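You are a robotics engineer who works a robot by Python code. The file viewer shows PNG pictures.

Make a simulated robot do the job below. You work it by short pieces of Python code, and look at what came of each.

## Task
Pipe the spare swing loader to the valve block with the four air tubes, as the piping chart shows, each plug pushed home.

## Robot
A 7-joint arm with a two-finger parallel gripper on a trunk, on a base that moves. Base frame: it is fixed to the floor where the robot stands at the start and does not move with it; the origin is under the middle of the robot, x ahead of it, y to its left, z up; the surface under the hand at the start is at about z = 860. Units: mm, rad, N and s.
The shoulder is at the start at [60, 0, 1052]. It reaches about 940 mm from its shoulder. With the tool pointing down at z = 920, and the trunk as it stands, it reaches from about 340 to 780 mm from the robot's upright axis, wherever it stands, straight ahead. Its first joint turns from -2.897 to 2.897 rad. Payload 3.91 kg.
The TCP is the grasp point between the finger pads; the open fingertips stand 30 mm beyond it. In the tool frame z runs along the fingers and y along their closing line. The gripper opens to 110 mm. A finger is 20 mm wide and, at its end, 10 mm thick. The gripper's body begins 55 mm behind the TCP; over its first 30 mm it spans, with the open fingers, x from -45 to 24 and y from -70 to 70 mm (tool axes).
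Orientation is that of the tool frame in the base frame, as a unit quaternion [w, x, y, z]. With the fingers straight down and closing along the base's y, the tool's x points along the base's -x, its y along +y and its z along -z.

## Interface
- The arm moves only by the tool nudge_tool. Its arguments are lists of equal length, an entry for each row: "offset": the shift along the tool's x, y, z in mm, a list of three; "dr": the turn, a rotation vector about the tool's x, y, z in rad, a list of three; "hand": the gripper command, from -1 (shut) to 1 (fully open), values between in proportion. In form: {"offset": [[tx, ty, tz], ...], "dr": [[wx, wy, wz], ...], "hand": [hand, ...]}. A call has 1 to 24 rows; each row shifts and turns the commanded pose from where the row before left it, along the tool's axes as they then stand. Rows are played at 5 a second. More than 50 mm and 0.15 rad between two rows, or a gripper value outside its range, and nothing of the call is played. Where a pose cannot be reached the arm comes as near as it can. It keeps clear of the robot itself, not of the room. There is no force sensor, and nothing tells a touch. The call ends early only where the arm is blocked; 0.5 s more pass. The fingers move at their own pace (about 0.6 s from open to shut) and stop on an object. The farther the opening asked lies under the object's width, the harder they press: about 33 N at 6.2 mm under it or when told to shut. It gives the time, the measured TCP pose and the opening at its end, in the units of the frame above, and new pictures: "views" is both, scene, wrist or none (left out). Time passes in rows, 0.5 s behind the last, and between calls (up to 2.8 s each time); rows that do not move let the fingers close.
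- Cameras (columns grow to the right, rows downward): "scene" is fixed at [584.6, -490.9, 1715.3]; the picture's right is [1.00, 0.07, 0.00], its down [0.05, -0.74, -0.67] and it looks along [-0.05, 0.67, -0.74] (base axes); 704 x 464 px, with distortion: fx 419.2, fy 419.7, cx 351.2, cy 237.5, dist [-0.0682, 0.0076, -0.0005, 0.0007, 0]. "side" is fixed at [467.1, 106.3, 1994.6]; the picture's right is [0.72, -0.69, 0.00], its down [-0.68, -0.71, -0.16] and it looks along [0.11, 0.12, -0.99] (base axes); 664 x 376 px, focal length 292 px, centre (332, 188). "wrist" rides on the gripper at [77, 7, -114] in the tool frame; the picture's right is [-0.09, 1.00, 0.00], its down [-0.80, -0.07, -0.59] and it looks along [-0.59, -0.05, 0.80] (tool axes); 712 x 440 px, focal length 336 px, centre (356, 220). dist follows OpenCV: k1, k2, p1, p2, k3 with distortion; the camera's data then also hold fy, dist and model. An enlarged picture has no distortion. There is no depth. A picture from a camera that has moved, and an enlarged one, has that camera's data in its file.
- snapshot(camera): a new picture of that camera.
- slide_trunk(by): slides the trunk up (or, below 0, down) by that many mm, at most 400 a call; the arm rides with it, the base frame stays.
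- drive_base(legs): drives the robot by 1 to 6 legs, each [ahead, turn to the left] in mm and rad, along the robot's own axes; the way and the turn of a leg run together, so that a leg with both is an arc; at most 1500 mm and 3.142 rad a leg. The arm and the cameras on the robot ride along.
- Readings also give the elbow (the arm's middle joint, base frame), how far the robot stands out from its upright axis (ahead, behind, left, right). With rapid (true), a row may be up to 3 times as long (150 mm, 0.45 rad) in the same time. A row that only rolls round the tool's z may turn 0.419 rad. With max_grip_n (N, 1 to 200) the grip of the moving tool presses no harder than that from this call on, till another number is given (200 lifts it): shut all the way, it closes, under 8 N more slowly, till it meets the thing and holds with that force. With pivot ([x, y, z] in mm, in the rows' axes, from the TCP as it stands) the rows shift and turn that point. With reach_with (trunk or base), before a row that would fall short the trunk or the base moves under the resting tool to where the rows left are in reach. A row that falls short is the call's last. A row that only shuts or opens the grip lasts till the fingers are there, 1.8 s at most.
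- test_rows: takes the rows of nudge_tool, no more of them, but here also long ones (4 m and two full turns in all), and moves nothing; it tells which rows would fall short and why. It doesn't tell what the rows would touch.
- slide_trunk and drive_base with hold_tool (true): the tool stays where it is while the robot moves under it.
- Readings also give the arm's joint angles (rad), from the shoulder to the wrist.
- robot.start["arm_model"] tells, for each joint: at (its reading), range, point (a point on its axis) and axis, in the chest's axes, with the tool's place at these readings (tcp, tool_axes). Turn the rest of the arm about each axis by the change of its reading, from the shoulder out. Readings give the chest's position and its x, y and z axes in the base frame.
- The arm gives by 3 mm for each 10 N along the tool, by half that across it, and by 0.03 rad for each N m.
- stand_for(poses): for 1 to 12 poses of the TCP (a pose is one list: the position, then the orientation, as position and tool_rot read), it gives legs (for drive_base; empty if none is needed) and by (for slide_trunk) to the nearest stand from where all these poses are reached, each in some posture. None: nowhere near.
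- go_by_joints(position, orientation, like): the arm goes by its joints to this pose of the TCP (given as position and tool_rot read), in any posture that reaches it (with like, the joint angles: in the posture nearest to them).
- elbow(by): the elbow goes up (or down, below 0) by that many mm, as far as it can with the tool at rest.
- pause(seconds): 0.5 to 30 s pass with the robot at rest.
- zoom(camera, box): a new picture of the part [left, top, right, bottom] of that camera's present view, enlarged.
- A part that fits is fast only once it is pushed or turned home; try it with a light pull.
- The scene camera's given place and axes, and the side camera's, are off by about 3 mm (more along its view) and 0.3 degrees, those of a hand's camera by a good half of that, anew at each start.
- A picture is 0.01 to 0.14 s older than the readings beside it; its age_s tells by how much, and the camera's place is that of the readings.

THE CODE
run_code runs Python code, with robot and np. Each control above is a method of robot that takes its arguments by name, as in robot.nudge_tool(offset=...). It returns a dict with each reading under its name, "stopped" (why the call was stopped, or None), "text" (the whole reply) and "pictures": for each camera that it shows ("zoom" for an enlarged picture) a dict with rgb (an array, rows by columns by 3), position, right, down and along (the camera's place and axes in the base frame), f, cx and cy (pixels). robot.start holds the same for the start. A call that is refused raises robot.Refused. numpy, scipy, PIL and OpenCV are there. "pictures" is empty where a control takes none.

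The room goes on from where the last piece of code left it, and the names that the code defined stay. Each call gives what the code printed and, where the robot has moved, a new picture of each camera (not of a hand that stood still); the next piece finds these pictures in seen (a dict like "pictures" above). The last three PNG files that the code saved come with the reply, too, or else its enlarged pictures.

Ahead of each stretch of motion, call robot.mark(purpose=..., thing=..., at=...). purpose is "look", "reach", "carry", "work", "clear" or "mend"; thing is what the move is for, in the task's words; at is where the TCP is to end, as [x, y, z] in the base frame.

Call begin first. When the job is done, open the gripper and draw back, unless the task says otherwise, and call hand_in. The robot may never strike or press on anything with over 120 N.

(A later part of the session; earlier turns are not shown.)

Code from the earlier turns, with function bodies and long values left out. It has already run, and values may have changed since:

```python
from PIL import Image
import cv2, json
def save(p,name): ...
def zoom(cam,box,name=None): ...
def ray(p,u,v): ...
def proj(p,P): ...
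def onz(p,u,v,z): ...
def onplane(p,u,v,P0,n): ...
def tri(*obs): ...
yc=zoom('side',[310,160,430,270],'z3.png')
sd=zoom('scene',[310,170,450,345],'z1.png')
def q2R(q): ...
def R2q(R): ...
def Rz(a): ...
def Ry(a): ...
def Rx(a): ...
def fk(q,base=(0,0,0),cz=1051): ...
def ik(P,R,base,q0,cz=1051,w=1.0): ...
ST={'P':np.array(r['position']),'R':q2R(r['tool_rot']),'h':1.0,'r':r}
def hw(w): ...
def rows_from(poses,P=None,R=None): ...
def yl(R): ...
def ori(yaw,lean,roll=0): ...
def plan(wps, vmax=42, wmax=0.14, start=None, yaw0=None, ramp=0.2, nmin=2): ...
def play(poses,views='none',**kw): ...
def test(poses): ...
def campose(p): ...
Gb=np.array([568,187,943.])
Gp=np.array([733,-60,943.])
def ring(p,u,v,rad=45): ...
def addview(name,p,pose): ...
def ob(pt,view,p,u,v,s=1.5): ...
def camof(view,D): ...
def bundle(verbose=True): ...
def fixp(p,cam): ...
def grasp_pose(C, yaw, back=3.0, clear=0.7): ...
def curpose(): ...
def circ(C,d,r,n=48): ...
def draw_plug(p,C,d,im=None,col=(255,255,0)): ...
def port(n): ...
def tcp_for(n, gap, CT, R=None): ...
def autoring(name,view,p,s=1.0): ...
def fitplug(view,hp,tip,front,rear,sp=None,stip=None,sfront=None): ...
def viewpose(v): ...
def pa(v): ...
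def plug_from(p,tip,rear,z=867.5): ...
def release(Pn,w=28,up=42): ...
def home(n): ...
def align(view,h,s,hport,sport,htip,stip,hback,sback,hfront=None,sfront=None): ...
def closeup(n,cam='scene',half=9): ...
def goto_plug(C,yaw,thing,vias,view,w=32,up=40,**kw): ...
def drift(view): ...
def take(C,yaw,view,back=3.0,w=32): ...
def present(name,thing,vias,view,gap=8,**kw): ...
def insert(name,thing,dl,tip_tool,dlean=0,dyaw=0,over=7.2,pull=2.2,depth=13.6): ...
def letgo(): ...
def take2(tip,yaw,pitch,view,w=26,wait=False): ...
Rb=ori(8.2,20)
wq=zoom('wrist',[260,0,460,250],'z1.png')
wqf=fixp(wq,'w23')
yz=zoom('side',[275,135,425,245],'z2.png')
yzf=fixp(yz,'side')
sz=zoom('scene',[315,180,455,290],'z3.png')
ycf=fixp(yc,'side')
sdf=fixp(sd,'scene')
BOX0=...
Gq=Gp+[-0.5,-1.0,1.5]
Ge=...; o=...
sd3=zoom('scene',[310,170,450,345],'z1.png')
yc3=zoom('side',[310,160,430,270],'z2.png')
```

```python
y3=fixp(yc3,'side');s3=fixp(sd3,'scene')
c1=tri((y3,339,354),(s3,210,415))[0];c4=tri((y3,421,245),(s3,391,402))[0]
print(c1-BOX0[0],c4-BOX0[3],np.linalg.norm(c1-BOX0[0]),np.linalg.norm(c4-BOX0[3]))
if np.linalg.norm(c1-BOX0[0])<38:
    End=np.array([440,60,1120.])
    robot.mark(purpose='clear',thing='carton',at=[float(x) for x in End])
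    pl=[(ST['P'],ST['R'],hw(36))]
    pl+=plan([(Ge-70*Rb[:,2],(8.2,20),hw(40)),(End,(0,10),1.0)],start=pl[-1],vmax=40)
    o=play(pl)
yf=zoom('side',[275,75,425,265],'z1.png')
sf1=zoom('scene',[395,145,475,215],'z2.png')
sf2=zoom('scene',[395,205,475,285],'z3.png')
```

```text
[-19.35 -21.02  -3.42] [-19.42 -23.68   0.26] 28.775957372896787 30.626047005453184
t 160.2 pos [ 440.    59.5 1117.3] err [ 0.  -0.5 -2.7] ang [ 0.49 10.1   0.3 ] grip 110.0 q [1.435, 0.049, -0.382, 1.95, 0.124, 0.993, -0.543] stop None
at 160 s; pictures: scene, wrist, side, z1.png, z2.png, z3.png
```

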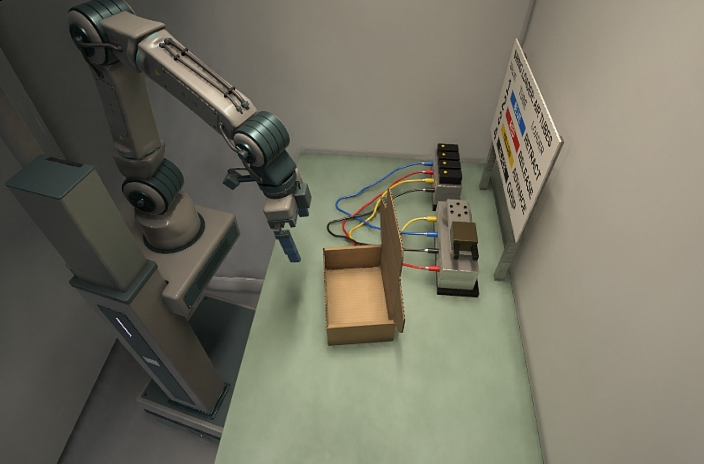

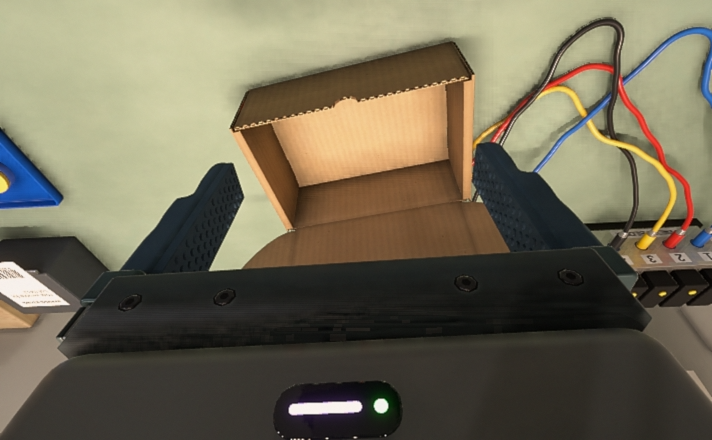

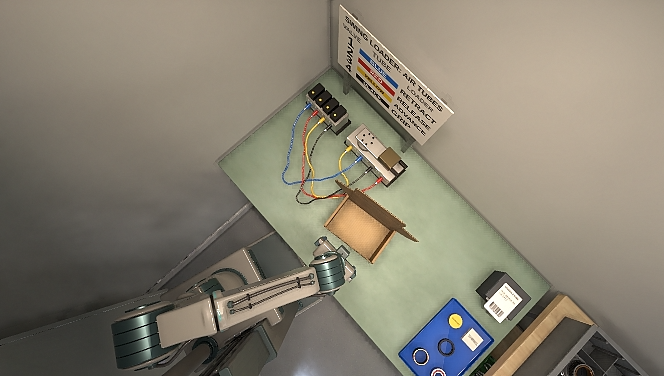

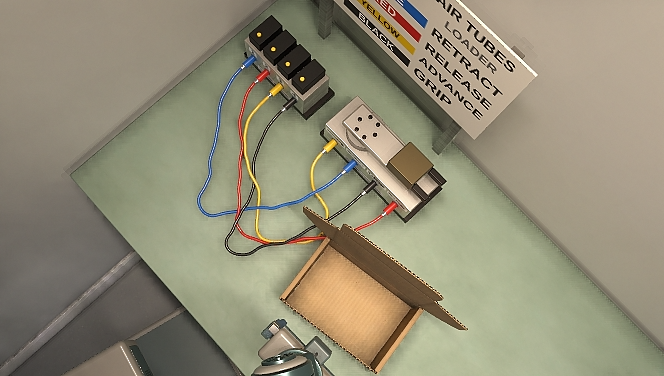

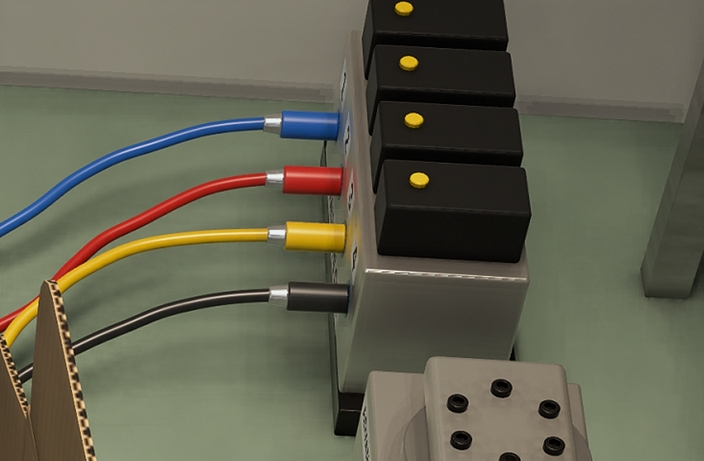

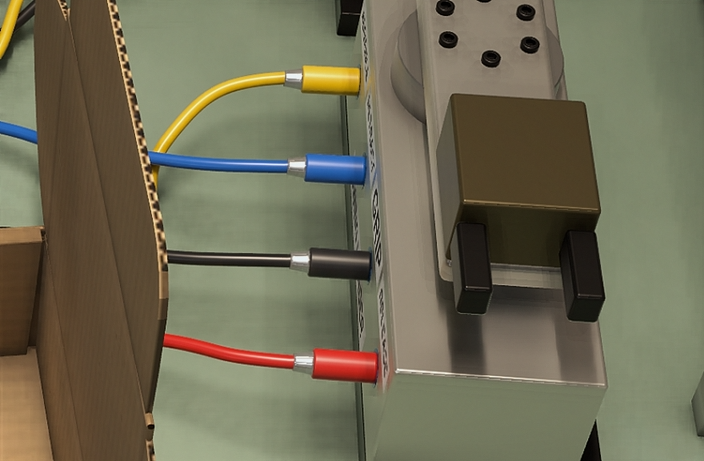

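```python
ims=[closeup(n)[0][150:310,200:420] for n in ('V1','V2','V3','V4','ADV','RET','GRIP','REL')]
Image.fromarray(np.vstack([np.hstack(ims[:4]),np.hstack(ims[4:])])).save('z1.png')
yc4=zoom('side',[310,160,430,270]);im=np.ascontiguousarray(yc4['rgb'].astype(np.uint8))
cv2.polylines(im,[proj(fixp(yc4,'side'),BOX0).astype(np.int32)],True,(255,255,0),1);Image.fromarray(im).save('z2.png')
y4=fixp(yc4,'side');print(onz(y4,339,354,941)-BOX0[0])
_=zoom('scene',[480,35,580,250],'z3.png')
```

```text
[-19.26 -20.46  -0.07]
at 160 s; pictures: z1.png, z2.png, z3.png
```

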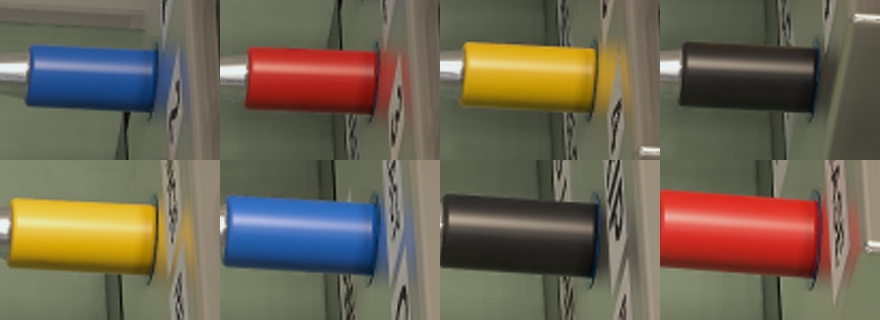

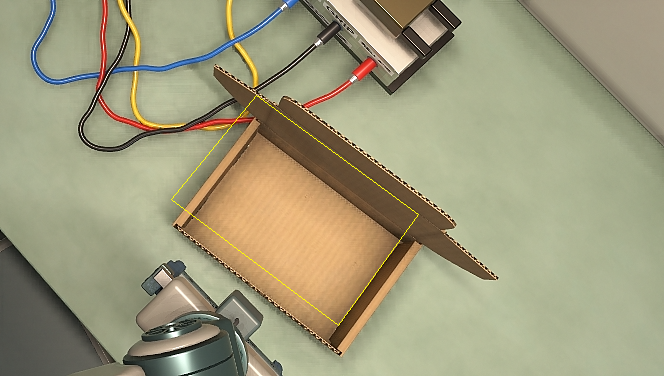

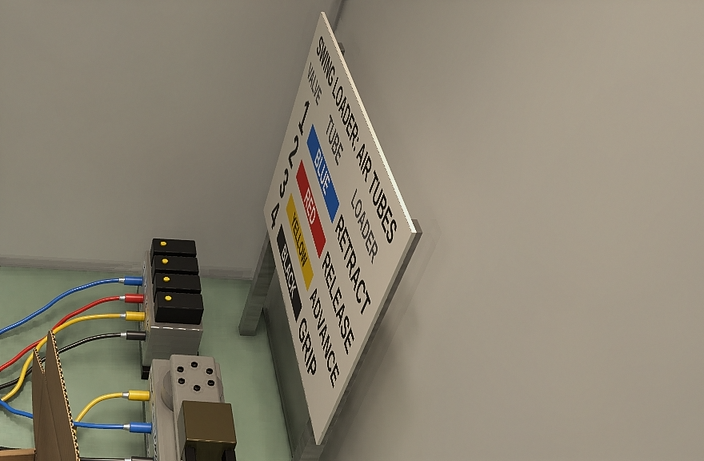

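Request:
hand_in()

```text
Handed in.
```

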